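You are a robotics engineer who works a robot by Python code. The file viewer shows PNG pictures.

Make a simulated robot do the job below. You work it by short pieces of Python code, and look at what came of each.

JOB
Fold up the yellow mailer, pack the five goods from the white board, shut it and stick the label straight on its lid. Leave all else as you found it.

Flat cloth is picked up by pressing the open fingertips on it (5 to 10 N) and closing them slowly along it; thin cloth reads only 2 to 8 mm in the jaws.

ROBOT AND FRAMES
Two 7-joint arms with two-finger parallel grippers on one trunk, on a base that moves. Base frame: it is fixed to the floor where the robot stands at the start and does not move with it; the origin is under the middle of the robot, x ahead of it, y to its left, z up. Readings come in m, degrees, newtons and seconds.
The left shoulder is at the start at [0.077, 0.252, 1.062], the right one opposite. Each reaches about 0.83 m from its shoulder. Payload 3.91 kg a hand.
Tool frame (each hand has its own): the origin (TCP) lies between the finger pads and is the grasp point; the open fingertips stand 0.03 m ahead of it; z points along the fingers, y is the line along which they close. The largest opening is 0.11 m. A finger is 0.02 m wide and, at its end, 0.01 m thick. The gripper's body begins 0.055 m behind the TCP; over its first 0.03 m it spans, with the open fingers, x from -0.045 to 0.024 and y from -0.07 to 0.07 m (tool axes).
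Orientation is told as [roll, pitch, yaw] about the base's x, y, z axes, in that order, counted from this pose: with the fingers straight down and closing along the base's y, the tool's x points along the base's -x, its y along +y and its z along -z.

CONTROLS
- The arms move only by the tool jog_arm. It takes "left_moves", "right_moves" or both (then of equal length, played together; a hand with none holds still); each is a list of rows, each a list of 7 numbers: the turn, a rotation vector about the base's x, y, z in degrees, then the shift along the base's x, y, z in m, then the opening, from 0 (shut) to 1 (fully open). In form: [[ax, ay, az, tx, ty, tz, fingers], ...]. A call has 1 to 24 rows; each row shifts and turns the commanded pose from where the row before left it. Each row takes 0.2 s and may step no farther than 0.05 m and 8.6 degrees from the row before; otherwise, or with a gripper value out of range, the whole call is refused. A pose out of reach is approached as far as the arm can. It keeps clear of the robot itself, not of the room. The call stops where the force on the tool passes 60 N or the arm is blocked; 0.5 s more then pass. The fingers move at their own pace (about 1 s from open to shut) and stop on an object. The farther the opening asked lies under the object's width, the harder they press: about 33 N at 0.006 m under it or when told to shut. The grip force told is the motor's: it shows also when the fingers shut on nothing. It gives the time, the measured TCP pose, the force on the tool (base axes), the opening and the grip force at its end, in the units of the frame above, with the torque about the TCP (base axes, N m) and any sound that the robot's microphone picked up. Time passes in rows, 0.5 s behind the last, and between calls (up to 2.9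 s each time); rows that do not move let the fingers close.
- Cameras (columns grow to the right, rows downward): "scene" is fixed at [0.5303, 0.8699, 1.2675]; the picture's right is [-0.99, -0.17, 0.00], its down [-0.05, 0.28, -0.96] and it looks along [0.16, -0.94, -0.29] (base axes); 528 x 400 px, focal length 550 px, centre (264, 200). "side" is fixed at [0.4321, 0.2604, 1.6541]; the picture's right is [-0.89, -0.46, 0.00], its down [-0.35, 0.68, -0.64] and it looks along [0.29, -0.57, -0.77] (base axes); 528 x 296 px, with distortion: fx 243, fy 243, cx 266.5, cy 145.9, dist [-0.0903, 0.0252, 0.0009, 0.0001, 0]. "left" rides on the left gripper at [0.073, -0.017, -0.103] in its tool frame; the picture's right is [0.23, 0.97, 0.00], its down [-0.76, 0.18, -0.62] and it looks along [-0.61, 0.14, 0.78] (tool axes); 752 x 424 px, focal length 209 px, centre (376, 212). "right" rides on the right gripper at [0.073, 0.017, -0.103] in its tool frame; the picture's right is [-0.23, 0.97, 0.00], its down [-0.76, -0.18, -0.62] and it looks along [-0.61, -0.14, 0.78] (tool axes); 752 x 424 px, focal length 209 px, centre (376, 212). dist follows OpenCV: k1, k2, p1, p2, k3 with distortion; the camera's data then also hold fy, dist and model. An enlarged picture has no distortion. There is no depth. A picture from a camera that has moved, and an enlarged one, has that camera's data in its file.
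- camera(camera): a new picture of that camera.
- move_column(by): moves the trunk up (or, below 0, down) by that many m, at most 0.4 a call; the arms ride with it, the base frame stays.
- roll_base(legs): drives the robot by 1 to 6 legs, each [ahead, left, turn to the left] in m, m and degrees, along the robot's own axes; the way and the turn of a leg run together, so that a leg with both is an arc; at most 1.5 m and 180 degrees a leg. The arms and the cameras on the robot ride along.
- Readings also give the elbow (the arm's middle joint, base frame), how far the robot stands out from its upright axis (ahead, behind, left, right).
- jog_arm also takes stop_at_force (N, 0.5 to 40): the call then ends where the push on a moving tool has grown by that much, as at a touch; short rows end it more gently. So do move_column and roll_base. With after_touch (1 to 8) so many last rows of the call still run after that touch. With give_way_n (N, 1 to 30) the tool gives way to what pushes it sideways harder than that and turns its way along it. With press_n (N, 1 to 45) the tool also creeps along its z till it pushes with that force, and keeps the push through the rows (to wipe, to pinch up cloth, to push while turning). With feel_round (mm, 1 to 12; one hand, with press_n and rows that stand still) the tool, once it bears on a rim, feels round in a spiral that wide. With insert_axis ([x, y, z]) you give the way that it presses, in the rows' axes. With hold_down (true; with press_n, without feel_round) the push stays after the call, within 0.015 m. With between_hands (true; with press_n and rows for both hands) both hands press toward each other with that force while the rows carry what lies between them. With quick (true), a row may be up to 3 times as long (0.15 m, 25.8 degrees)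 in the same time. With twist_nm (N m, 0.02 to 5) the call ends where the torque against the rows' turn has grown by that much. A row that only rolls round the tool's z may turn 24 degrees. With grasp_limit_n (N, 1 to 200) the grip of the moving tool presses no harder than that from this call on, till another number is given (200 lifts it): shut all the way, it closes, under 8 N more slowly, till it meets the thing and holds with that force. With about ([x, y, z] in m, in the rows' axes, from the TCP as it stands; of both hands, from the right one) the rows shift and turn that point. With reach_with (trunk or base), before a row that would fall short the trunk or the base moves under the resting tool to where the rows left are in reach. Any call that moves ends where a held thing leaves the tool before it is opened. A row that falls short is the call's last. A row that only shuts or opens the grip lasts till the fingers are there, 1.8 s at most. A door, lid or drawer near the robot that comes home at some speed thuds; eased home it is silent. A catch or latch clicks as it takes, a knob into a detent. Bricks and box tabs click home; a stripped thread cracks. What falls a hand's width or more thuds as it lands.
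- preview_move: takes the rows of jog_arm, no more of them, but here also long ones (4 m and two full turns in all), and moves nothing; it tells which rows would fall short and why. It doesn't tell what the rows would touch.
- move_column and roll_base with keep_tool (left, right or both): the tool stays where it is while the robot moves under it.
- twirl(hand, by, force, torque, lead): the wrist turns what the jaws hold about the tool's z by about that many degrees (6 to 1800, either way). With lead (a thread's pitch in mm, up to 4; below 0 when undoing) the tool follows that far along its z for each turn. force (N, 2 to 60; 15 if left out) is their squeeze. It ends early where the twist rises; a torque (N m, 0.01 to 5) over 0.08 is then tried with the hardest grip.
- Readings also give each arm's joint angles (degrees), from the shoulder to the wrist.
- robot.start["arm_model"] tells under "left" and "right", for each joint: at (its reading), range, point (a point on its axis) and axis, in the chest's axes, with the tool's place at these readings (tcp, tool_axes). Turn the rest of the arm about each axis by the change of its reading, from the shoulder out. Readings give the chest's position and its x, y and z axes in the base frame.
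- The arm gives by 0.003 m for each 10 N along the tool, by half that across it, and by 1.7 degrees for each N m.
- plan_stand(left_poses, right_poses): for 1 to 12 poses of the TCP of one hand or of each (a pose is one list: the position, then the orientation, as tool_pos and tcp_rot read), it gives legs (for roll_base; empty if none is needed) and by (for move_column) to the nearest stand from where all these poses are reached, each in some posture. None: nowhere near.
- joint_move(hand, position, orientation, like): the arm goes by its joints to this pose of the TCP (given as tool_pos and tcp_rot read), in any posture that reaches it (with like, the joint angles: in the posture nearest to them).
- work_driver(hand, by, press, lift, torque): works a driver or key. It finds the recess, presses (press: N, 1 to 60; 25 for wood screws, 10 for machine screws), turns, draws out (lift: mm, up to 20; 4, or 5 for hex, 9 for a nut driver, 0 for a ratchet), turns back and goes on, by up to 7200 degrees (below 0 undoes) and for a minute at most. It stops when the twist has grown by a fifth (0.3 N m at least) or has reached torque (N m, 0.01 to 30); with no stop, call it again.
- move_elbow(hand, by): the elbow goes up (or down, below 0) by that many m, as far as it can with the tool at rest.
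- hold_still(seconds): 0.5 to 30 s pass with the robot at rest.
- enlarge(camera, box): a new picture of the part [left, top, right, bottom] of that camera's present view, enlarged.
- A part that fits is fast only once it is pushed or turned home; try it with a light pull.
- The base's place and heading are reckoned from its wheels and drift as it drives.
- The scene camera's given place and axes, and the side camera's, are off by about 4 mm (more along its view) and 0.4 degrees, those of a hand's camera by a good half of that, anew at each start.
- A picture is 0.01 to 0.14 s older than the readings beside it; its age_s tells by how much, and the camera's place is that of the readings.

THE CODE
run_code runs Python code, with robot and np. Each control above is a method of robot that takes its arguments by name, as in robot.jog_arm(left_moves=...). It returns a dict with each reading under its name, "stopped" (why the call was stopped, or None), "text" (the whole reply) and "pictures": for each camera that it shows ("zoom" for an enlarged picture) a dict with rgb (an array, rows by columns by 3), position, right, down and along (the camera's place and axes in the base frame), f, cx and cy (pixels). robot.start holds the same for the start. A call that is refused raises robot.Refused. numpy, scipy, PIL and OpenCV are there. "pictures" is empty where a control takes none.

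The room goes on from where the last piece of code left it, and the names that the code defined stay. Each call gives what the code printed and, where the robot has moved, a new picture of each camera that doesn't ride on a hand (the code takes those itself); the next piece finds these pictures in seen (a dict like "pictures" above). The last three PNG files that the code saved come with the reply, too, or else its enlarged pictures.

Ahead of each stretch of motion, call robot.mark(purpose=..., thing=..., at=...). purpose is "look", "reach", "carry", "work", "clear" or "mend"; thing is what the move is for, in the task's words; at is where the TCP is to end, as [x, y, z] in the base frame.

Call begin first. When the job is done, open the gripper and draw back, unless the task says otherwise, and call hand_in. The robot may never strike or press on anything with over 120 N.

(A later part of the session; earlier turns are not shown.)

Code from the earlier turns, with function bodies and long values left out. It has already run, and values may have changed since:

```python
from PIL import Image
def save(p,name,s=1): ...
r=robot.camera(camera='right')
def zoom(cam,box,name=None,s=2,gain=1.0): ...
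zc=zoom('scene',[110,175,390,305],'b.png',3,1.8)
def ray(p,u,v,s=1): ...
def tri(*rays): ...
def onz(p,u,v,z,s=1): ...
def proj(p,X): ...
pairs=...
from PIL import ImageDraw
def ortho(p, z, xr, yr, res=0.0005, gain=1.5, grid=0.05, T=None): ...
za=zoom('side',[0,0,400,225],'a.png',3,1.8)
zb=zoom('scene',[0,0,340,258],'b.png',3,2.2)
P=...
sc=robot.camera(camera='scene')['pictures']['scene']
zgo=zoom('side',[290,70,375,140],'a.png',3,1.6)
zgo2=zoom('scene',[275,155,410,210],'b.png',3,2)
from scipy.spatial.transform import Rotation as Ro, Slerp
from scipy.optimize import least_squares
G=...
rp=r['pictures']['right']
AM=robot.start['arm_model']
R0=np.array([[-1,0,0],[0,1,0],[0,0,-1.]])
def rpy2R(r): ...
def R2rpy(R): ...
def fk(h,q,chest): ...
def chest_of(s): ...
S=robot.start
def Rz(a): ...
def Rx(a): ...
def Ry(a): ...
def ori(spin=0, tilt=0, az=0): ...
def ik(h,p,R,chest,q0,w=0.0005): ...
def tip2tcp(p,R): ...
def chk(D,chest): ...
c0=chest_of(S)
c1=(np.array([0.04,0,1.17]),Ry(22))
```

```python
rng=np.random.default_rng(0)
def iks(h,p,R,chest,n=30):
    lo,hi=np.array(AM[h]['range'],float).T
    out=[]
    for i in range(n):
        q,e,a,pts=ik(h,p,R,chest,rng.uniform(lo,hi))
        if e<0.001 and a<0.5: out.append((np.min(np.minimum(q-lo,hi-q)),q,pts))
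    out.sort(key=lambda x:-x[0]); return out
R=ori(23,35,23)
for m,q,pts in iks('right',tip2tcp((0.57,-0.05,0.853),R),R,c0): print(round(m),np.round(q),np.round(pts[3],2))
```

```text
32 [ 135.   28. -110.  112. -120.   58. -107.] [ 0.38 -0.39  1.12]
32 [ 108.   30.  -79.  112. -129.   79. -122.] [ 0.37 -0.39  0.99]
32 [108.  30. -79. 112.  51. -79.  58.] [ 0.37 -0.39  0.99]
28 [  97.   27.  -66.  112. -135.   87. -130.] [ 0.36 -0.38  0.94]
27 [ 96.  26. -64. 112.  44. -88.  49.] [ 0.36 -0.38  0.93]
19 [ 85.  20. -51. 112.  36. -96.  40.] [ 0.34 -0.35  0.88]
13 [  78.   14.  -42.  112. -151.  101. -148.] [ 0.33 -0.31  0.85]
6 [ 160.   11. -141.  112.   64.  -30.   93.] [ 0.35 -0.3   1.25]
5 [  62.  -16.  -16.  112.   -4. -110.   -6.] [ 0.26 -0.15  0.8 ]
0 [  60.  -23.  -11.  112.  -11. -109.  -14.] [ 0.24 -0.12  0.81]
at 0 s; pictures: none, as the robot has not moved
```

```python
QN={'left':[120,28,-85,100,-90,90,-100],'right':[120,28,-85,100,90,-90,80]}
def chk2(K,chest):
    for h,n,p,R in K:
        q,e,a,pts=ik(h,tip2tcp(p,R),R,chest,QN[h])
        print(h[0],n.ljust(10),np.round(q),'err %.3f %.1f'%(e,a),'elbow',np.round(pts[3],2),'wrist',np.round(pts[5],2))
def KK(D): return [('right','drag',(D+0.05,-0.05,0.853),ori(23,35,23)),('right','seesaw',(D-0.07,-0.04,0.85),ori(0,35,0)),('right','hold v',(D,-0.05,0.853),ori()),
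    ('right','side out',(D,-0.3,0.853),ori()),('right','side up',(D,-0.1,0.97),ori()),('right','goods',(D+0.25,-0.48,0.86),ori(-90,0)),('right','goods2',(D+0.06,-0.6,0.86),ori(90,0)),('right','goods2',(D+0.06,-0.6,0.86),ori(-90,0)),
    ('left','under back',(D+0.13,0.11,0.86),ori(-90,65,-90)),('left','back over',(D+0.05,0.11,0.9),ori(-100,65,-100)),('left','front',(D-0.145,0.08,0.835),ori(-30,45,-30)),('left','ear back',(D+0.1,0.18,0.88),ori()),('left','side up',(D,0.1,0.97),ori())]
chk2(KK(0.52),c0); print(); chk2(KK(0.50),c1)
```

```text
r drag       [119.  31. -92. 112.  55. -71.  64.] err 0.000 0.0 elbow [ 0.38 -0.4   1.05] wrist [ 0.45 -0.1   1.03]
r seesaw     [120.  20. -94. 130.  52. -99. 108.] err 0.000 0.0 elbow [ 0.4  -0.34  1.05] wrist [ 0.32 -0.04  1.03]
r hold v     [121.  19. -87.  92.  89. -93.  73.] err 0.000 0.0 elbow [ 0.4  -0.33  1.06] wrist [ 0.52 -0.05  1.07]
r side out   [120.  55. -86. 103.  90. -93.  48.] err 0.000 0.0 elbow [ 0.29 -0.51  1.06] wrist [ 0.52 -0.3   1.07]
r side up    [ 131.   25.  -80.   93.   99. -103.   69.] err 0.000 0.0 elbow [ 0.39 -0.37  1.12] wrist [ 0.52 -0.1   1.19]
r goods      [123.  23. -82.  11.  82. -85.  77.] err 0.062 7.5 elbow [ 0.39 -0.36  1.07] wrist [ 0.69 -0.45  1.08]
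r goods2     [ 123.   57.  -87.   47.   88.  -93. -100.] err 0.000 0.0 elbow [ 0.28 -0.51  1.07] wrist [ 0.58 -0.6   1.08]
r goods2     [122.  57. -86.  47.  87. -93.  80.] err 0.000 0.0 elbow [ 0.28 -0.52  1.06] wrist [ 0.58 -0.6   1.08]
l under back [ 131.   27. -134.   59. -164.  -61. -110.] err 0.000 0.0 elbow [0.38 0.38 1.09] wrist [0.65 0.31 0.95]
l back over  [ 143.   33. -141.   78. -164.  -62. -114.] err 0.000 0.0 elbow [0.36 0.41 1.14] wrist [0.6  0.31 0.99]
l front      [ 162.    4. -147.  144. -163.   52.  -36.] err 0.050 3.0 elbow [0.35 0.26 1.26] wrist [0.29 0.13 0.98]
l ear back   [ 124.   28.  -86.   73.  -90.   95. -134.] err 0.000 0.0 elbow [0.39 0.38 1.07] wrist [0.62 0.18 1.1 ]
l side up    [ 131.   25.  -80.   93.  -81.  103. -111.] err 0.000 0.0 elbow [0.39 0.37 1.12] wrist [0.52 0.1  1.19]

r drag       [ 102.   29. -101.  108.   43.  -62.   70.] err 0.000 0.0 elbow [ 0.36 -0.39  1.11] wrist [ 0.43 -0.1   1.03]
r seesaw     [ 101.   19. -106.  125.   37.  -93.  111.] err 0.000 0.0 elbow [ 0.37 -0.33  1.09] wrist [ 0.3  -0.04  1.03]
r hold v     [105.  19. -96.  90.  83. -82.  73.] err 0.000 0.0 elbow [ 0.38 -0.33  1.12] wrist [ 0.5  -0.05  1.07]
r side out   [105.  54. -96. 101.  84. -79.  48.] err 0.000 0.0 elbow [ 0.28 -0.5   1.13] wrist [ 0.5  -0.3   1.07]
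r side up    [115.  27. -89.  97.  93. -92.  70.] err 0.000 0.0 elbow [ 0.37 -0.38  1.18] wrist [ 0.5  -0.1   1.19]
r goods      [104.  23. -83.  11.  85. -76.  77.] err 0.065 7.6 elbow [ 0.37 -0.36  1.12] wrist [ 0.66 -0.45  1.09]
r goods2     [ 102.   55.  -89.   44.   91.  -81. -102.] err 0.000 0.0 elbow [ 0.27 -0.51  1.13] wrist [ 0.56 -0.6   1.08]
r goods2     [102.  56. -89.  44.  91. -81.  78.] err 0.000 0.0 elbow [ 0.27 -0.51  1.13] wrist [ 0.56 -0.6   1.08]
l under back [ 107.   22. -134.   47. -161.  -63. -118.] err 0.000 0.0 elbow [0.37 0.36 1.12] wrist [0.63 0.31 0.95]
l back over  [ 119.   30. -139.   71. -164.  -60. -123.] err 0.000 0.0 elbow [0.36 0.4  1.18] wrist [0.58 0.31 0.99]
l front      [ 102.   36. -119.  144. -164.   77.  -86.] err 0.019 5.2 elbow [0.34 0.42 1.1 ] wrist [0.24 0.14 1.02]
l ear back   [ 107.   27.  -92.   73.  -93.   84. -134.] err 0.000 0.0 elbow [0.37 0.38 1.13] wrist [0.6  0.18 1.1 ]
l side up    [ 115.   27.  -89.   97.  -87.   92. -110.] err 0.000 0.0 elbow [0.37 0.38 1.18] wrist [0.5  0.1  1.19]
at 0 s; pictures: none, as the robot has not moved
```

```python
def show(s):
    global S
    S=s
    print('t',s['t'],'stopped:',s['stopped'])
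    for h in ('left','right'):
        print(h[0],'pos',s[h+'_tool_pos'],'rot',s[h+'_tcp_rot'],'F',s[h+'_contact_force'],'M',s[h+'_moment'],'w',s[h+'_gripper_width'],'g',s[h+'_finger_force'],'q',np.round(s[h+'_joint angles']),'el',np.round(s[h+'_elbow'],2))
robot.mark(purpose='reach',thing='yellow mailer',at=[0.36,-0.47,1.136])
s=robot.move_column(by=0.10); print(s['text'])
s=robot.roll_base(legs=[[0.053,-0.058,-15.0]]); print(s['text']); S=s
```

```text
t: 1.8
left_tool_pos: [0.4338, -0.0168, 1.1074]
left_tcp_rot: [0.0, 0.1, 0.2]
left_contact_force: [-0.4, 0.1, -1.0]
left_moment: [0.0, -0.03, 0.01]
left_gripper_width: 0.11
left_finger_force: 0.1
left_joint angles: [120.1, 8.6, -72.9, 93.8, -82.8, 107.4, -92.7]
left_elbow: [0.3875, 0.2744, 1.2019]
right_tool_pos: [0.3831, -0.3199, 1.1357]
right_tcp_rot: [0.1, 0.1, 0.0]
right_contact_force: [0.2, 1.0, 0.1]
right_moment: [-0.01, -0.01, 0.01]
right_gripper_width: 0.1099
right_finger_force: 0.0
right_joint angles: [10.5, 128.9, 27.4, 120.4, 127.2, -78.8, 40.9]
right_elbow: [0.1371, -0.5037, 1.3672]
trunk travel left (down, up): [-0.425, 0.089]
robot x, y, heading: [-0.0008, 0.0009, 0.1]
stands out: [0.485, 0.281, 0.336, 0.584]
chest position: [0.0407, -0.0017, 1.1681]
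chest axes: [[0.9102, 0.0001, -0.4142], [0.0, 1.0, 0.0002], [0.4142, -0.0001, 0.9102]]
t: 3.5
left_tool_pos: [0.4569, -0.1941, 1.1081]
left_tcp_rot: [-0.1, 0.0, -15.2]
left_contact_force: [0.0, 0.0, -0.2]
left_moment: [0.0, -0.03, -0.01]
left_gripper_width: 0.11
left_finger_force: 0.1
left_joint angles: [120.1, 8.6, -72.9, 93.9, -82.8, 107.4, -92.7]
left_elbow: [0.4906, 0.0983, 1.203]
right_tool_pos: [0.3305, -0.4734, 1.1349]
right_tcp_rot: [0.0, 0.0, -15.2]
right_contact_force: [-0.1, 0.1, 0.4]
right_moment: [0.05, 0.0, 0.02]
right_gripper_width: 0.1099
right_finger_force: 0.0
right_joint angles: [10.5, 128.9, 27.4, 120.4, 127.2, -78.8, 41.0]
right_elbow: [0.0445, -0.5853, 1.3688]
trunk travel left (down, up): [-0.422, 0.092]
robot x, y, heading: [0.0407, -0.0659, -15.3]
stands out: [0.484, 0.281, 0.336, 0.584]
chest position: [0.083, -0.0742, 1.1699]
chest axes: [[0.8787, -0.238, -0.4137], [0.2616, 0.9652, 0.0005], [0.3992, -0.1087, 0.9104]]
at 3 s; pictures: scene, side
```

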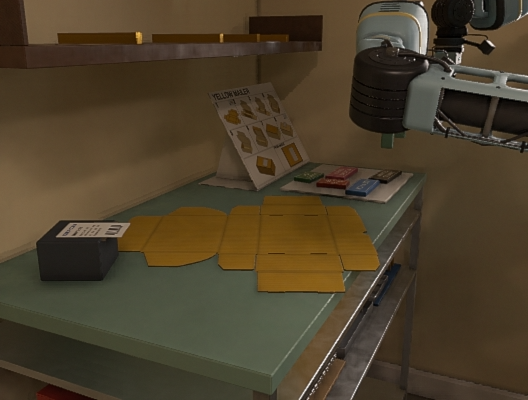

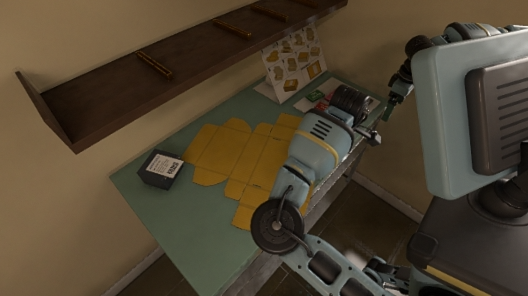

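```python
class Frame:
    def __init__(s,o,yaw): s.o=np.array(o,float); s.yaw=yaw; s.M=Rz(yaw)
    def w(s,p): return s.o+s.M@np.array(p,float)
    def l(s,p): return s.M.T@(np.array(p,float)-s.o)
    def pose(s,tip,R,g,n=None):
        Rw=s.M@R; return (tip2tcp(s.w(tip),Rw),Rw,g,n)
    @property
    def T(s): return (s.o[:2],s.yaw)
ZT=0.850
TB=Frame([0,0,ZT],-15.2)
B0=Frame([0.6545,-0.2665,ZT],8.5)
GR={'left':1.0,'right':1.0}
def cur(h): return np.array(S[h+'_tool_pos']),rpy2R(S[h+'_tcp_rot'])
def tipof(h,F):
    p,R=cur(h); return F.l(p+0.03*R[:,2])
def poses(h,wps,step=0.035,rot=8.0,smooth=0):
    p,R=cur(h); g=GR[h]; out=[(p,R,g)]
    for w in wps:
        P,Q,G_,n=w
        rv=Ro.from_matrix(Q@R.T).as_rotvec()
        m=max(1,int(np.ceil(max(np.linalg.norm(P-p)/step,np.degrees(np.linalg.norm(rv))/rot)-1e-6)))
        if n: m=max(n,int(np.ceil(max(np.linalg.norm(P-p)/0.049,np.degrees(np.linalg.norm(rv))/8.5))))
        for i in range(1,m+1):
            t=i/m; out.append((p+(P-p)*t,Ro.from_rotvec(rv*t).as_matrix()@R,g+(G_-g)*t))
        p,R,g=P,Q,G_
    for k in range(smooth):
        Ps=[o[0] for o in out]
        out=[out[0]]+[((Ps[i-1]+2*Ps[i]+Ps[i+1])/4,out[i][1],out[i][2]) for i in range(1,len(out)-1)]+[out[-1]]
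    return out
def torows(ps):
    return [[*map(float,np.degrees(Ro.from_matrix(b[1]@a[1].T).as_rotvec())),*map(float,b[0]-a[0]),float(np.clip(b[2],0,1))] for a,b in zip(ps[:-1],ps[1:])]
def mkrows(left,right,**k):
    rows={}
    for h,w in (('left',left),('right',right)):
        if w: rows[h]=torows(poses(h,w,**k))
    n=max(len(v) for v in rows.values())
    for h in rows: rows[h]+=[[0,0,0,0,0,0,rows[h][-1][6]]]*(n-len(rows[h]))
    return rows,n
def sounds(s):
    return [l for l in s['text'].split('\n') if not l.startswith(('left_','right_','t:','trunk','robot x','stands','chest'))]
def go(left=None,right=None,step=0.035,rot=8.0,smooth=0,quiet=False,**kw):
    global S
    rows,n=mkrows(left,right,step=step,rot=rot,smooth=smooth)
    nc=int(np.ceil(n/24)); per=int(np.ceil(n/nc))
    for i in range(0,n,per):
        s=robot.jog_arm(**{h+'_moves':v[i:i+per] for h,v in rows.items()},**kw); S=s
        for h,v in rows.items(): GR[h]=v[i:i+per][-1][6]
        x=sounds(s)
        if x: print('  >>',x)
        if s['stopped']: break
    if not quiet: show(s)
    return s
def prev(left=None,right=None,step=0.035,rot=8.0,smooth=0):
    rows,n=mkrows(left,right,step=step,rot=rot,smooth=smooth)
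    k=int(np.ceil(n/24))
    if k>1:
        rr={}
        for h,w in (('left',left),('right',right)):
            if w:
                ps=poses(h,w,step=step,rot=rot,smooth=smooth); ps+= [ps[-1]]*(n+1-len(ps))
                idx=list(range(0,n,k))+[n]; rr[h]=torows([ps[i] for i in idx])
        rows=rr
    print('rows',n,robot.preview_move(**{h+'_moves':v for h,v in rows.items()})['text'])
def sim(h,wps,every=3,**k):
    q=np.array(S[h+'_joint angles']); ch=chest_of(S)
    ps=poses(h,wps,**k)
    for i,(p,R,g) in enumerate(ps):
        q,e,a,pts=ik(h,p,R,ch,q,w=0.003)
        if i%every==0 or i==len(ps)-1: print(i,np.round(q),'e %.3f %.1f'%(e,a),'el',np.round(TB.l(pts[3]),2),'wr',np.round(TB.l(pts[5]),2))
def mark(purpose,thing,w): robot.mark(purpose=purpose,thing=thing,at=[float(x) for x in (w[0] if isinstance(w,tuple) else w)])
print(TB.l(B0.o),TB.l(S['chest position']),tipof('left',TB),tipof('right',TB))
B1=Frame(TB.w([0.567,-0.055,0]),-15.2)
wl=[B1.pose((0.125,0.27,0.10),ori(90,70,-90),0.0)]
prev(left=wl); sim('left',wl)
```

```text
[ 0.7015 -0.0856  0.    ] [ 0.0996 -0.0498  0.3199] [ 0.4918 -0.0676  0.2281] [ 0.4431 -0.3702  0.2549]
rows 14 every row is in reach
0 [120.   9. -73.  94. -83. 107. -93.] e 0.000 0.0 el [0.45 0.22 0.35] wr [ 0.49 -0.07  0.45]
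3 [111.  22. -68.  92. -79. 101. -90.] e 0.000 0.0 el [0.44 0.3  0.3 ] wr [0.57 0.04 0.41]
6 [102.  32. -64.  85. -72.  95. -91.] e 0.000 0.0 el [0.41 0.36 0.26] wr [0.63 0.16 0.35]
9 [ 95.  38. -59.  73. -64.  91. -92.] e 0.000 0.0 el [0.39 0.38 0.23] wr [0.67 0.27 0.29]
12 [ 90.  38. -54.  54. -55.  91. -94.] e 0.000 0.0 el [0.38 0.39 0.21] wr [0.69 0.36 0.22]
14 [ 90.  34. -52.  34. -51.  94. -95.] e 0.000 0.0 el [0.39 0.37 0.21] wr [0.69 0.42 0.18]
at 3 s; pictures: scene, side
```

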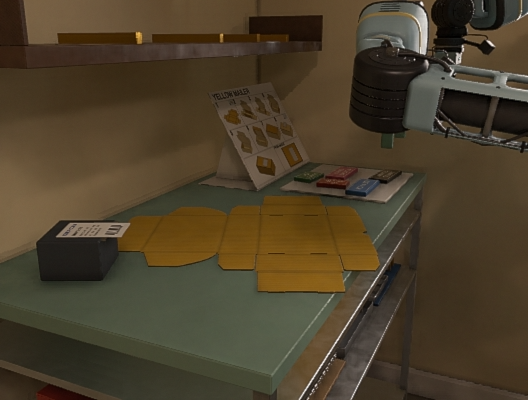

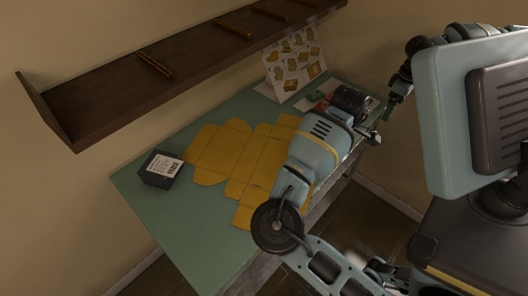

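```python
wl=[B1.pose((0.115,0.27,0.09),ori(98,70,-82),0.0)]
mark('reach','back wall of the yellow mailer',wl[-1])
go(left=wl)
Rd=ori(0,30,0)
w=B0.pose((-0.046,-0.03,0.05),Rd,1.0)
q,e,a,pts=ik('right',w[0],w[1],chest_of(S),[104,30,-98,108,50,-65,70]); print(q,e,a,TB.l(pts[3]))
mark('reach','floor of the yellow mailer',w)
try:
    s=robot.joint_move(hand='right',position=list(map(float,w[0])),orientation=list(map(float,R2rpy(w[1]))),like=list(map(float,q))); show(s); print(sounds(s))
except robot.Refused as e: print('refused',e)
```

```text
>> ["left joints allow a turn about the tool's z of: [90.0, -280.0]"]
t 6.9 stopped: None
l pos [0.7184, 0.0565, 0.9505] rot [0.4, 70.3, 83.3] F [0.4, 1.0, 0.1] M [0.02, 0.01, 0.0] w 0.0001 g 25.5 q [ 85.  45. -58.  54. -42.  77. -89.] el [0.44 0.31 1.05]
r pos [0.3286, -0.4725, 1.1366] rot [0.0, 0.0, -15.2] F [-0.4, 0.9, -0.3] M [-0.02, 0.02, 0.0] w 0.1099 g 0.1 q [ 11. 129.  27. 120. 127. -79.  41.] el [ 0.04 -0.58  1.36]
[109.2266  29.9375 -94.7519  95.4056  62.3404 -61.8982  49.2318] 2.122117944188419e-07 5.109898288695239e-05 [ 0.4194 -0.442   0.28  ]
t 11.3 stopped: None
l pos [0.7188, 0.0555, 0.9499] rot [0.6, 70.0, 83.3] F [0.5, -0.1, 0.2] M [-0.01, 0.02, -0.01] w 0.0001 g 25.2 q [ 85.  44. -58.  54. -42.  77. -89.] el [0.44 0.31 1.05]
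r pos [0.5973, -0.3052, 0.9262] rot [-0.1, -30.0, 8.5] F [-0.5, -0.3, -0.2] M [-0.03, 0.01, -0.02] w 0.1099 g 0.1 q [107.  30. -91.  95.  61. -64.  48.] el [ 0.29 -0.54  1.12]
[]
at 11 s; pictures: scene, side
```

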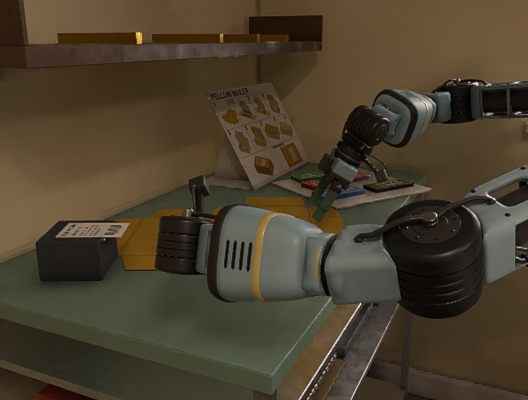

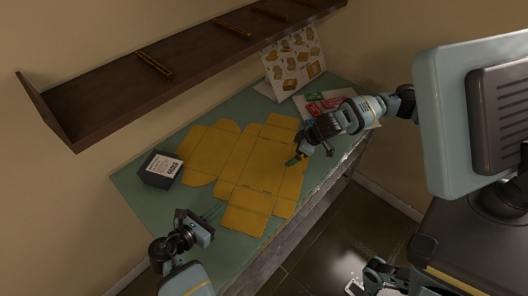

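```python
print(s['text'])
z1=zoom('scene',[190,80,450,230],'a.png',3,2)
z2=zoom('side',[240,30,410,150],'b.png',3,1.8)
rp=robot.camera(camera='right')['pictures']['right']; save(rp,'c.png',2)
```

```text
t: 11.3
left_tool_pos: [0.7188, 0.0555, 0.9499]
left_tcp_rot: [0.6, 70.0, 83.3]
left_contact_force: [0.5, -0.1, 0.2]
left_moment: [-0.01, 0.02, -0.01]
left_gripper_width: 0.0001
left_finger_force: 25.2
left_joint angles: [84.8, 44.4, -57.9, 54.2, -42.3, 76.8, -89.3]
left_elbow: [0.4432, 0.314, 1.0489]
right_tool_pos: [0.5973, -0.3052, 0.9262]
right_tcp_rot: [-0.1, -30.0, 8.5]
right_contact_force: [-0.5, -0.3, -0.2]
right_moment: [-0.03, 0.01, -0.02]
right_gripper_width: 0.1099
right_finger_force: 0.1
right_joint angles: [106.7, 29.9, -91.4, 95.3, 60.8, -64.1, 48.1]
right_elbow: [0.2887, -0.537, 1.1179]
trunk travel left (down, up): [-0.422, 0.092]
robot x, y, heading: [0.0408, -0.066, -15.3]
stands out: [0.669, 0.281, 0.55, 0.456]
chest position: [0.0829, -0.0742, 1.1686]
chest axes: [[0.8786, -0.2384, -0.4137], [0.2619, 0.9651, -0.0001], [0.3993, -0.1083, 0.9104]]
at 11 s; pictures: a.png, b.png, c.png
```

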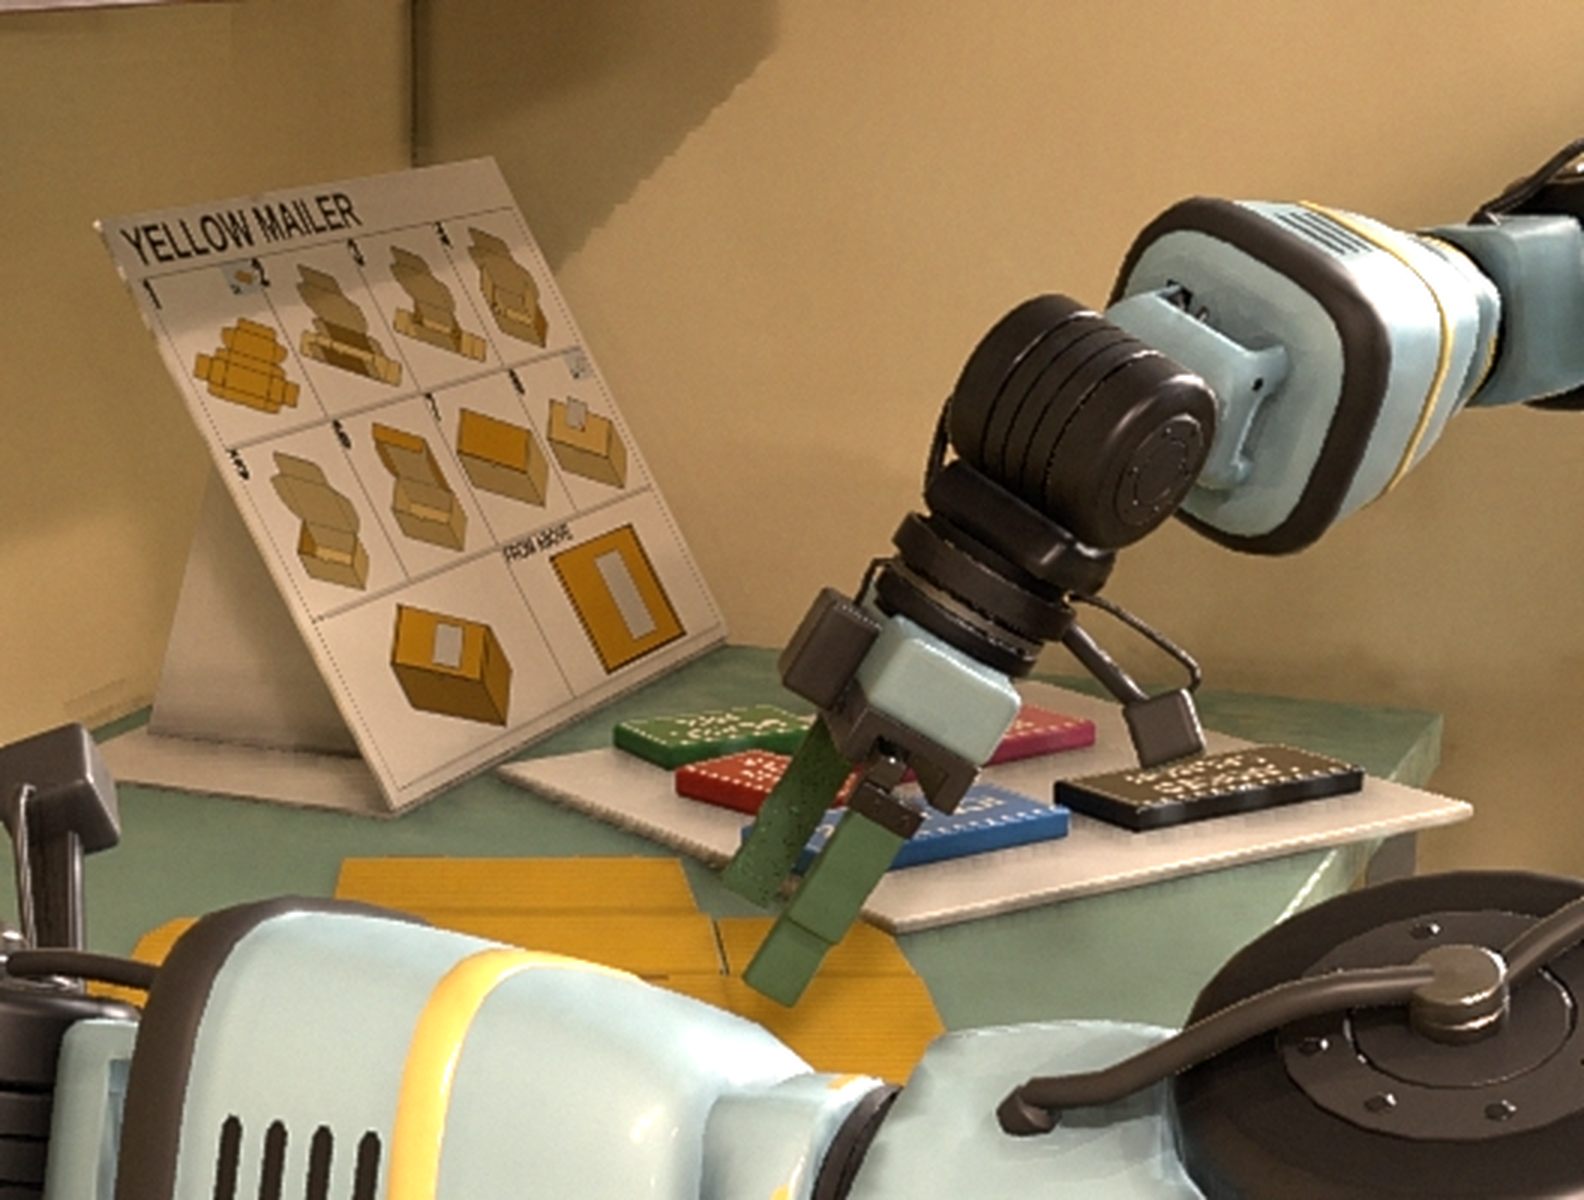

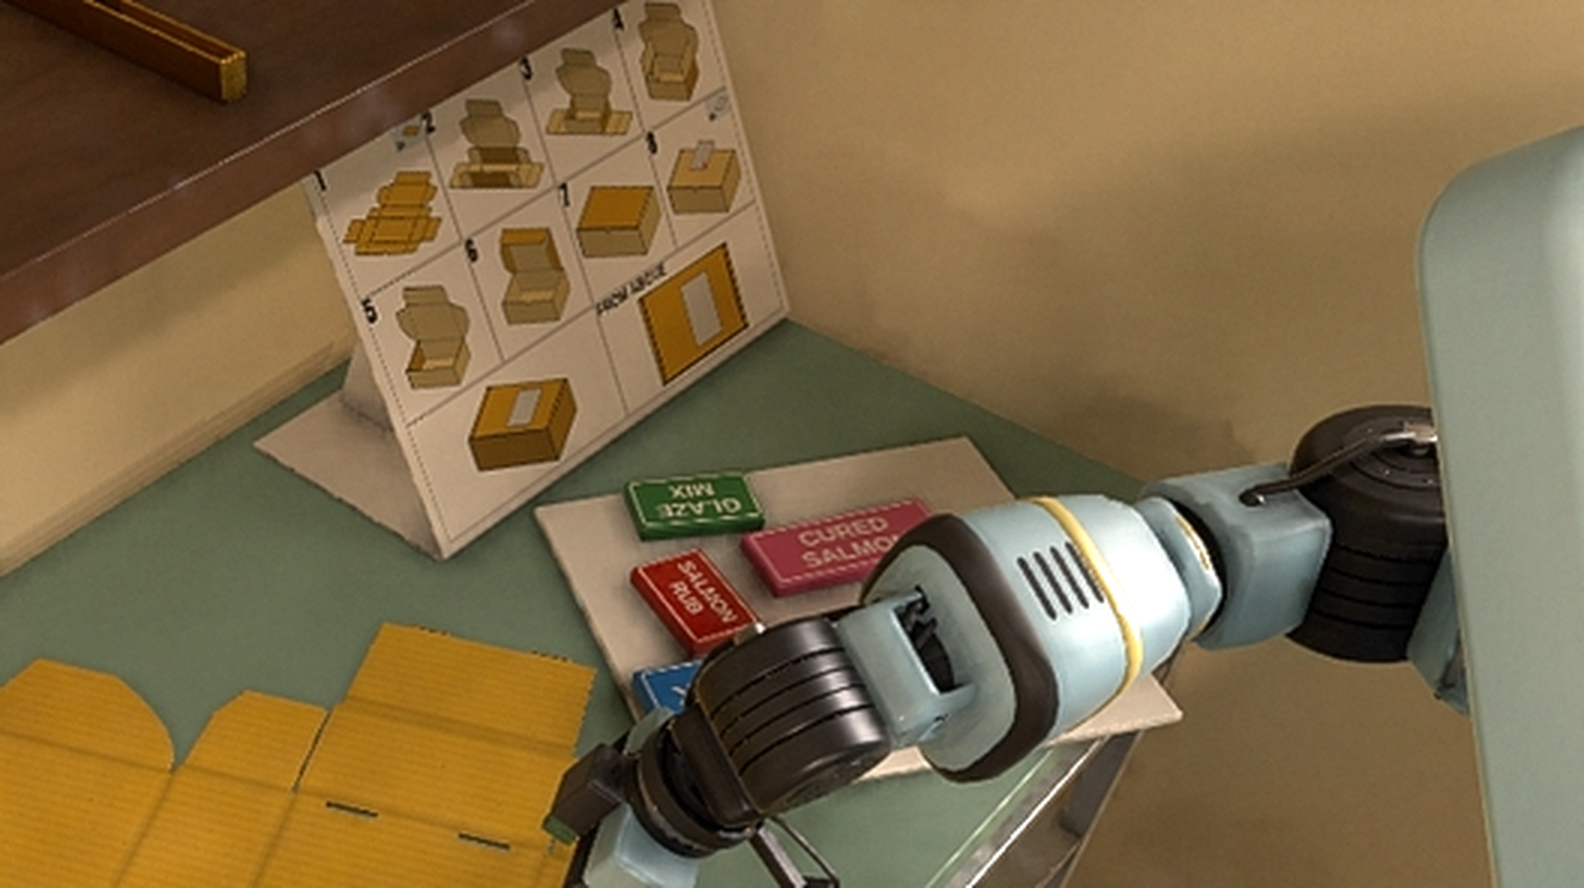

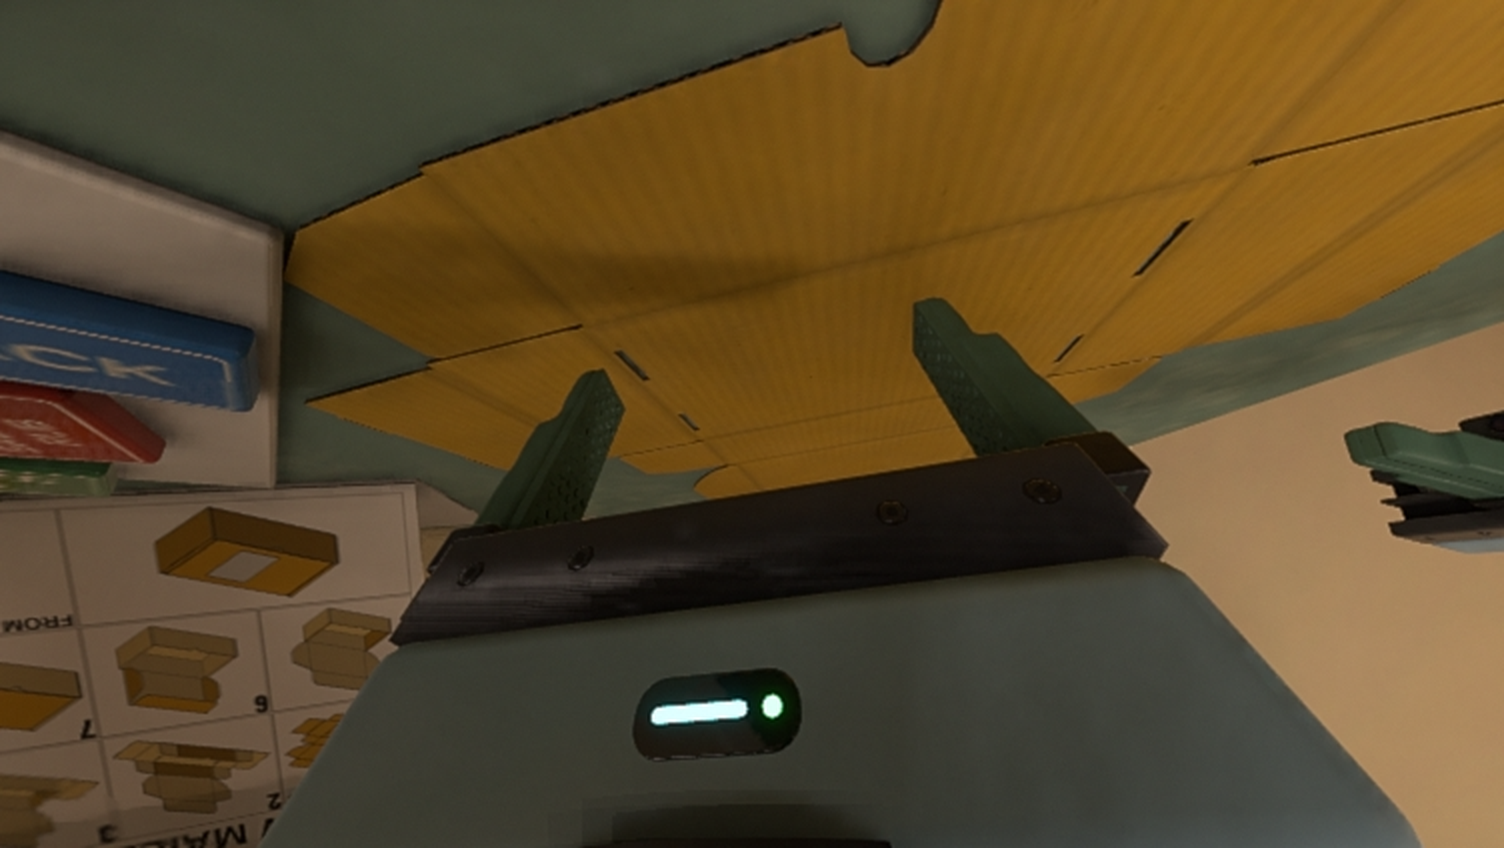

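```python
cn={'BL':((537,509),(497,768)),'BR':((967,438),None),'FR':((1181,713),(1473,806)),'FL':(None,(893,922))}
for k,(a,b) in cn.items():
    if a and b: x=tri(ray(z2,*a,3),ray(z1,*b,3))[0]
    elif a: x=onz(z2,*a,0.855,3)
    else: x=onz(z1,*b,0.855,3)
    print(k,x,TB.l(x))
print('FL hand',TB.l(onz(rp,283,233,0.855,2)),'BL hand',TB.l(onz(rp,275,486,0.855,2)))
old=[[0.74,-0.6181,0.855],[0.6419,-0.9534,0.855],[0.4514,-0.5315,0.855]]
print([TB.l(x) for x in old])
print('card',TB.l(tri(ray(z2,445,557,3),ray(z1,393,814,3))[0]),TB.l([0.8031,-0.6038,0.8512]),TB.l(onz(z2,788,318,0.85,3)),TB.l(onz(za,1285,300,0.85,3)))
# blank check with the hand camera
for n,(u,v) in {'slotL':(1190,222),'slotL2':(1137,274),'slotR':(617,352),'slotR2':(647,378),'earR root':(580,326),'earL root':(1253,162)}.items(): print(n,B0.l(onz(rp,u,v,0.853,2)))
zs=zoom('side',[170,100,340,245]); ortho(zs,0.853,(-0.2,0.42),(-0.34,0.34),res=0.0005,grid=0.02,T=B0.T).save('a.png')
```

```text
BL [ 0.7741 -0.6842  0.853 ] [ 0.9264 -0.4573  0.003 ]
BR [ 0.5148 -0.909   0.855 ] [ 0.7351 -0.7423  0.005 ]
FR [ 0.317  -0.682   0.8562] [ 0.4847 -0.5751  0.0062]
FL [ 0.5746 -0.4599  0.855 ] [ 0.6751 -0.2931  0.005 ]
FL hand [ 0.6755 -0.282   0.005 ] BL hand [ 0.9532 -0.4664  0.005 ]
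[array([ 0.8762, -0.4025,  0.005 ]), array([ 0.8694, -0.7517,  0.005 ]), array([ 0.575 , -0.3946,  0.005 ])]
card [ 0.9434 -0.3752 -0.0013] [ 0.9333 -0.3721  0.0012] [ 0.9285 -0.7929  0.    ] [ 0.9258 -0.7955  0.    ]
slotL [-0.0033  0.1598  0.003 ]
slotL2 [0.0291 0.1581 0.003 ]
slotR [ 0.0008 -0.1082  0.003 ]
slotR2 [ 0.0325 -0.1057  0.003 ]
earR root [-0.0255 -0.1131  0.003 ]
earL root [-0.0306  0.1621  0.003 ]
at 11 s; pictures: a.png
```

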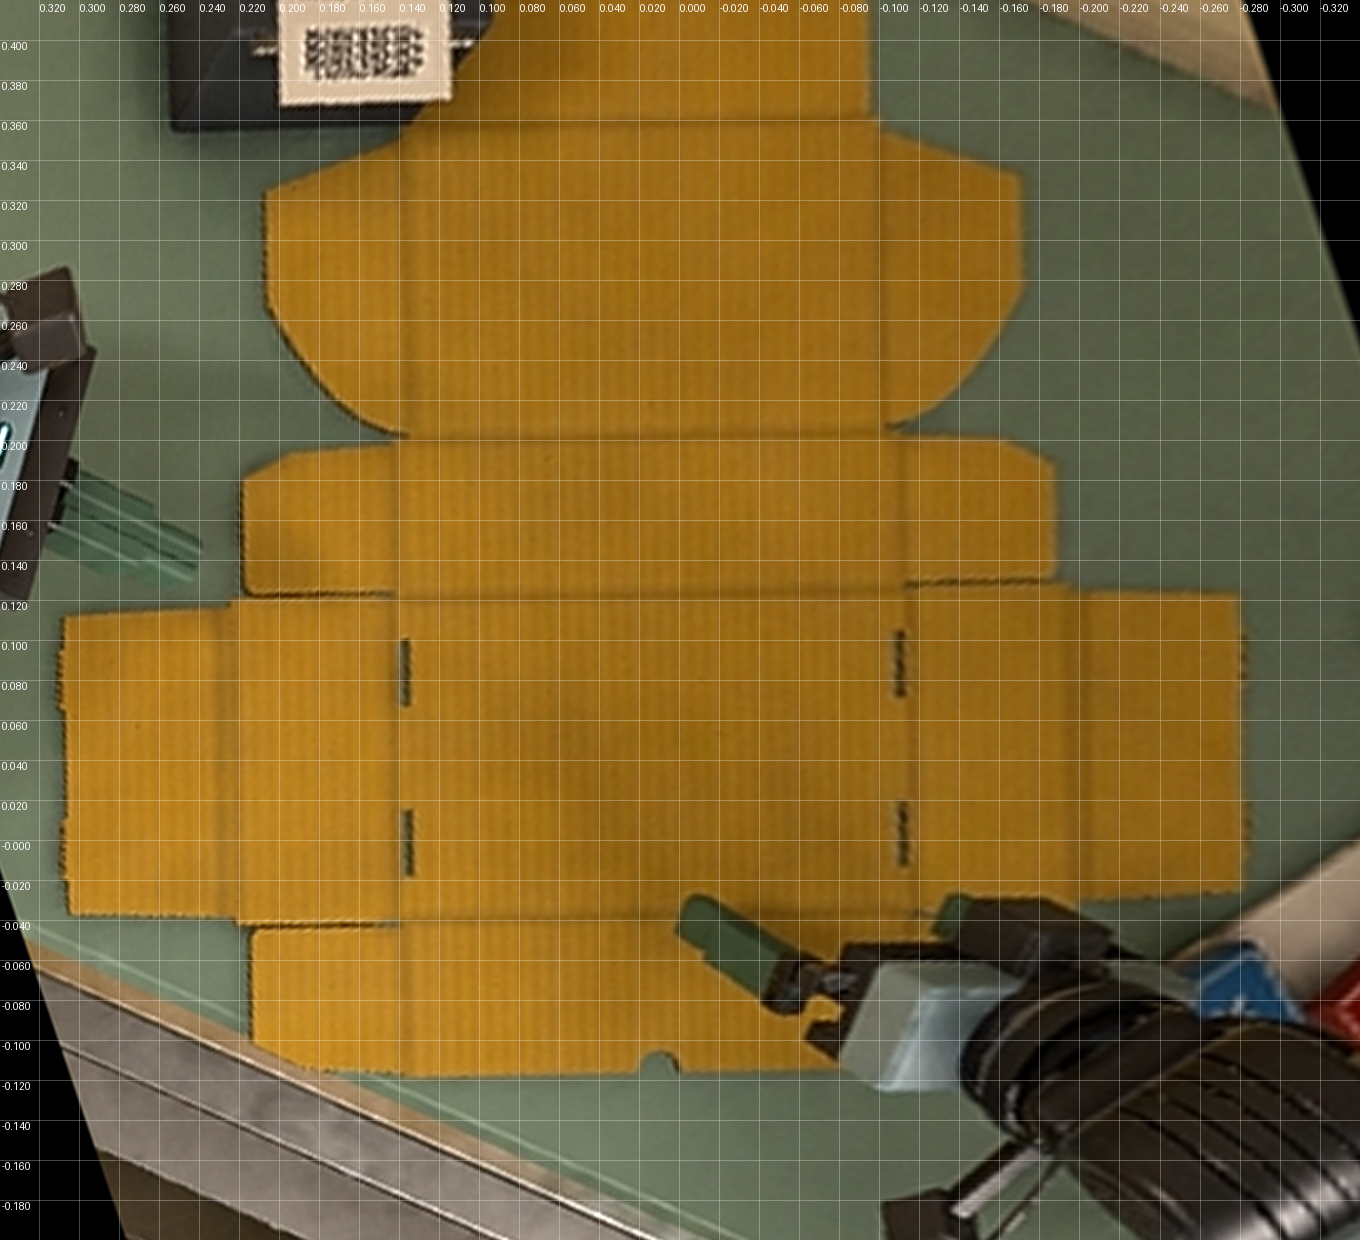

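```python
lp=robot.camera(camera='left')['pictures']['left']; save(lp,'a.png',2)
print({k:v for k,v in lp.items() if k!='rgb'}); print({k:v for k,v in rp.items() if k!='rgb'})
zf=zoom('side',[195,190,245,235],'b.png',2,2)
zf2=zoom('scene',[300,175,350,230],'c.png',2,2)
for h,z in (('left',zf),('right',zf2)):
    p,R=cur(h); w=S[h+'_gripper_width']/2
    im=Image.open('b.png' if h=='left' else 'c.png'); d=ImageDraw.Draw(im)
    for sy in (-1,1):
        pts=[p+R@np.array([x,sy*y,0.03]) for x,y in ((-.01,w),(.01,w),(.01,w+.01),(-.01,w+.01),(-.01,w))]
        d.line([tuple((proj(z,x)+0.5)*2-0.5) for x in pts],fill=(255,0,0))
    im.save('b.png' if h=='left' else 'c.png')
```

```text
{'position': array([0.7445, 0.124 , 1.0535]), 'right': array([-0.9752,  0.0449,  0.2167]), 'down': array([-0.0722,  0.861 , -0.5034]), 'along': array([-0.2091, -0.5066, -0.8364]), 'f': 208.9, 'cx': 376.0, 'cy': 212.0, 'age_s': 0.111}
{'position': array([ 0.4834, -0.3051,  0.9795]), 'right': array([0.0522, 0.9924, 0.1111]), 'down': array([ 0.3704, -0.1226,  0.9208]), 'along': array([ 0.9274, -0.0069, -0.374 ]), 'f': 208.9, 'cx': 376.0, 'cy': 212.0, 'age_s': 0.102}
at 11 s; pictures: a.png, b.png, c.png
```

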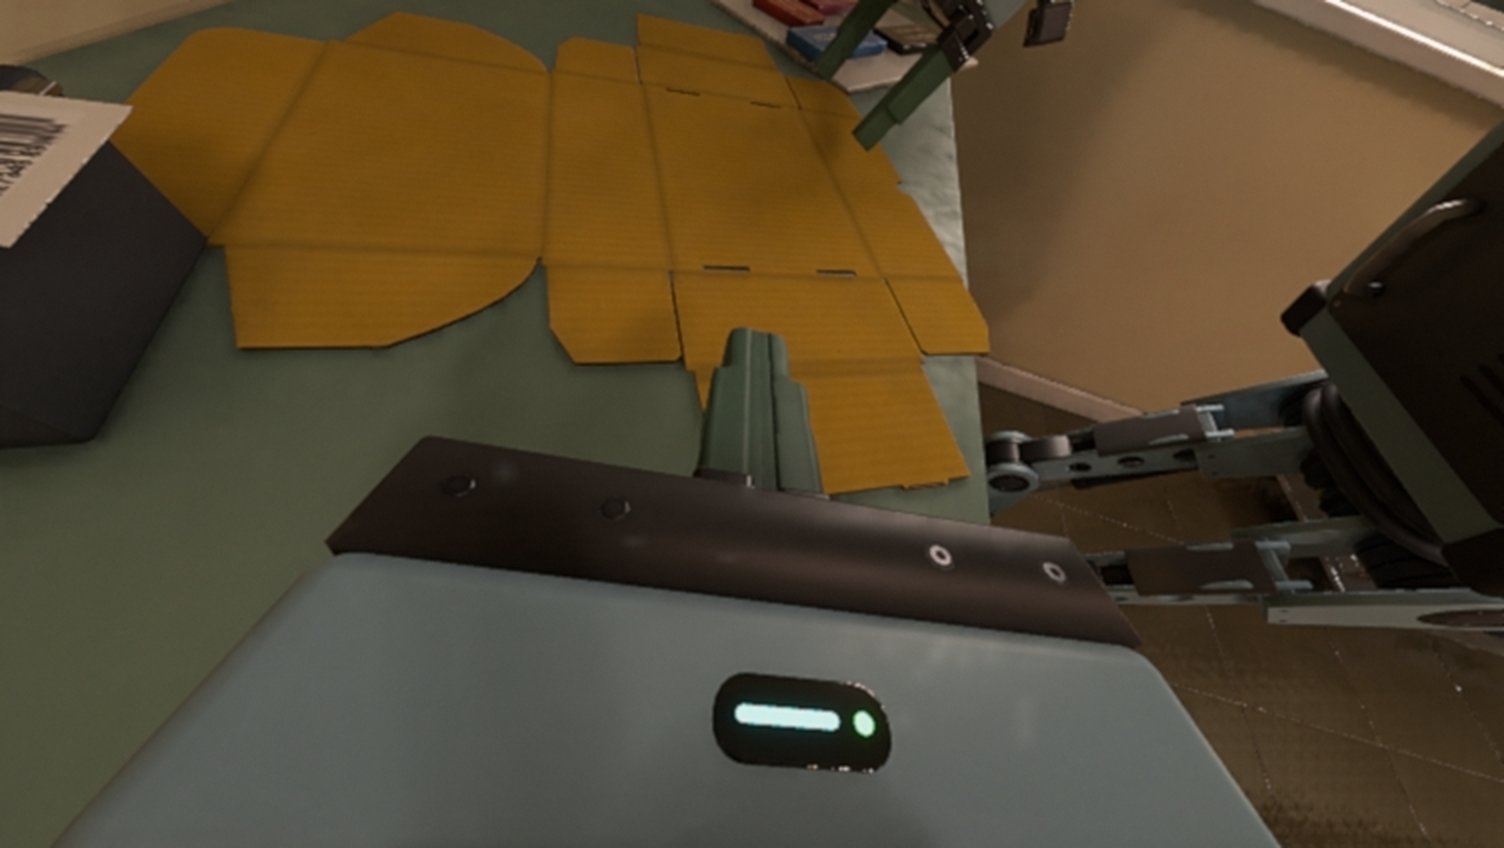

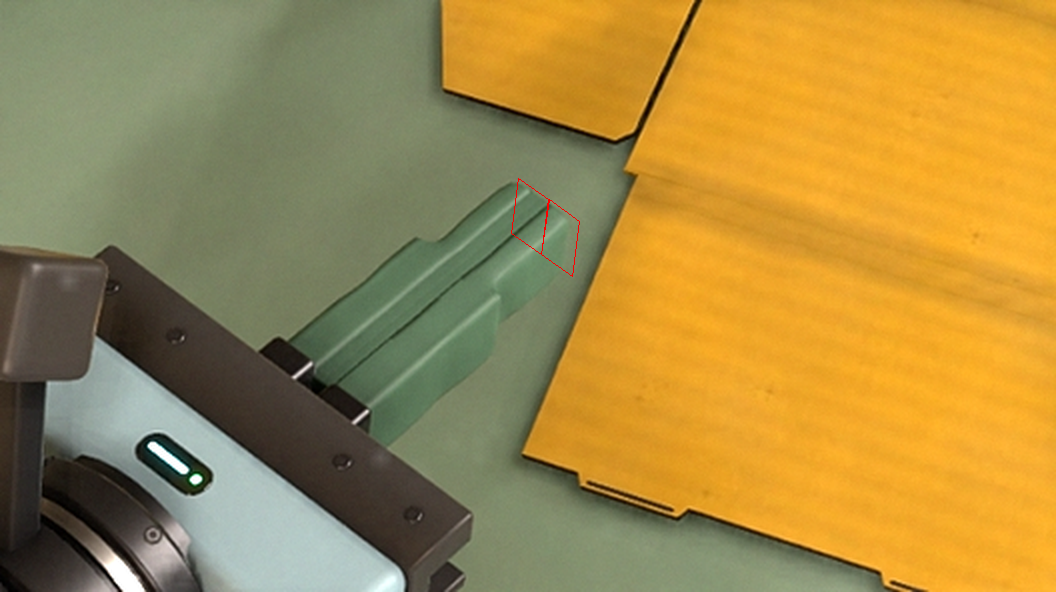

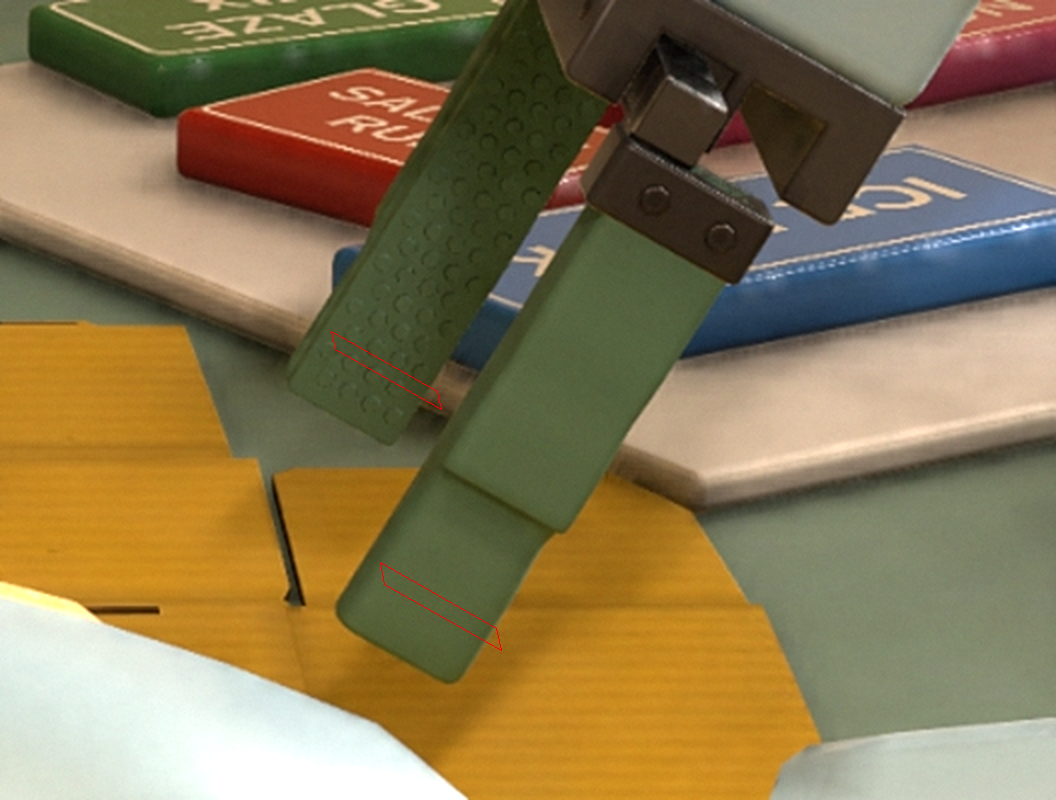

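```python
def corr(p,c,Rt=None):
    # c: 6 numbers in the camera's own axes (shift, rotation vector)
    A=np.array([p['right'],p['down'],p['along']]).T
    U,_,Vt=np.linalg.svd(A); A=U@Vt
    q=dict(p); q['position']=np.array(p['position'])+A@c[:3]
    A2=A@Ro.from_rotvec(c[3:]).as_matrix()
    q['right'],q['down'],q['along']=A2.T
    return q
def px(u,v,s): return np.array([(u+0.5)/s-0.5,(v+0.5)/s-0.5])
obs=[] # cam name, pic, kind, point, pixel, sigma
def add(c,p,kind,X,uv,s,sig): obs.append((c,p,kind,np.array(X,float),px(*uv,s),sig))
sv=0.1235
for X,uv in [((.059,sv),(704,267)),((.0255,sv),(749,269)),((-.0255,sv),(817,271)),((-.059,sv),(856,273)),((.059,-sv),(667,90)),((.0255,-sv),(700,94)),((-.0255,-sv),(750,102)),((-.059,-sv),(780,106)),((.285,.189),(238,346)),((.229,.189),(387,345)),((.285,-.189),(399,12)),((.0745,-.2935),(637,15)),((-.0745,.2935),(969,475)),((.141,.203),(575,363))]: add('left',lp,'b1',X,uv,2,0.7)
for X,uv in [((-.059,sv),(1190,222)),((-.0255,sv),(1137,274)),((.0255,sv),(1081,337)),((.059,sv),(1058,360)),((-.059,-sv),(617,352)),((-.0255,-sv),(647,378)),((.0255,-sv),(680,415)),((.059,-sv),(697,430)),((-.0745,-.2935),(305,402)),((-.159,-.127),(420,163))]: add('right',rp,'b1',X,uv,2,0.8)
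for X,uv in [((.059,sv),(405,639)),((.0255,sv),(405,706)),((-.0255,sv),(408,810)),((-.059,sv),(409,877)),((.059,-sv),(900,630)),((.0255,-sv),(901,697)),((-.0255,-sv),(903,802)),((-.059,-sv),(904,868)),((.285,.189),(266,190)),((.229,.189),(267,304)),((.285,-.189),(1020,175)),((.0745,.2935),(65,617)),((-.0745,.2935),(69,915)),((.0745,-.2935),(1238,595)),((-.0745,-.2935),(1242,891))]:
    W=B0.w([0.42-uv[1]*0.0005,0.34-uv[0]*0.0005,0.003]); obs.append(('side',zs,'b1',np.array(X),proj(zs,W),0.5))
zs0=dict(zs)
for X,k in [((.0745,.2935),'Linner back corner'),((-.0745,.2935),'Linner front corner'),((.0745,-.2935),'Rinner back'),((-.0745,-.2935),'Rinner front'),((.059,sv),'L slot back-back'),((-.059,sv),'L slot front-front'),((.059,-sv),'R slot bb'),((-.059,-sv),'R slot ff'),((.285,.189),'lidwing L corner'),((.229,.189),'lidwing L mid'),((.285,-.189),'lidwing R')]:
    add('side',zs0,'b0',X,pairs[k][0],3,0.5); add('scene',zc,'b0',X,pairs[k][1],3,0.6)
pl,Rl=cur('left'); pr,Rr=cur('right'); w=0.055
add('side',zf,'w',pl+Rl@[0.01,0,0.03],(545,201),2,3)
add('scene',zf2,'w',pr+Rr@[0,w+0.01,0.03],(396,654),2,4); add('scene',zf2,'w',pr+Rr@[0,-w,0.03],(340,417),2,4)
add('left',lp,'w',pl+Rl@[0.01,0,0.03],(755,329),2,1.2); add('left',lp,'w',pr+Rr@[0,w+0.008,0.03],(860,141),2,1.0)
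add('right',rp,'w',pr+Rr@[0.01,w+0.005,0.03],(931,297),2,1.5); add('right',rp,'w',pr+Rr@[0.01,-w-0.005,0.03],(594,369),2,1.5)
names=['side','scene','left','right']
def res(x):
    C={n:x[6*i:6*i+6] for i,n in enumerate(names)}; zt,sc_=x[24:26]; b={'b0':x[26:29],'b1':x[29:32]}
    r=[]
    for c,p,kind,X,uv,sig in obs:
        W=X if kind=='w' else np.array([b[kind][0],b[kind][1],zt])+Rz(b[kind][2])@np.r_[X*sc_,0]
        r+=list((proj(corr(p,C[c]),W)-uv)/sig)
    for n in names:
        s_=(0.006,0.008) if n in('side','scene') else (0.002,0.004)
        r+=list(C[n][:3]/s_[0])+list(C[n][3:]/s_[1])
    return np.array(r)
x0=np.r_[np.zeros(24),0.858,1,0.6545,-0.2665,8.5,0.695,-0.246,9.4]
sol=least_squares(res,x0,x_scale=np.r_[np.ones(24)*0.003,0.003,0.01,.003,.003,.5,.003,.003,.5]); x=sol.x
print('rms',np.sqrt(np.mean(sol.fun**2))); print(x[:24].reshape(4,6)); print(x[24:])
print(np.sqrt(np.diag(np.linalg.inv(sol.jac.T@sol.jac)))[24:])
print(np.round(sol.fun[-38:-24],1))
```

```text
rms 0.6612673710003731
[[-0.0006  0.0011  0.0015 -0.0017  0.0039  0.0028]
 [-0.0006 -0.0031  0.0027  0.0022  0.0067  0.0045]
 [ 0.0012  0.0009 -0.     -0.005  -0.0047 -0.0006]
 [-0.0016 -0.0015 -0.0023  0.0022 -0.0028 -0.0017]]
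[ 0.8624  0.9829  0.6481 -0.2585  8.1701  0.6879 -0.2395  9.3333]
[0.0006 0.0025 0.0006 0.0008 0.131  0.0006 0.0007 0.1161]
[-0.8 -1.3  0.1 -0.1  0.  -0.5  0.6  0.1  0.8  1.5 -0.2 -0.2 -0.2 -0.3]
at 11 s; pictures: none, as the robot has not moved
```

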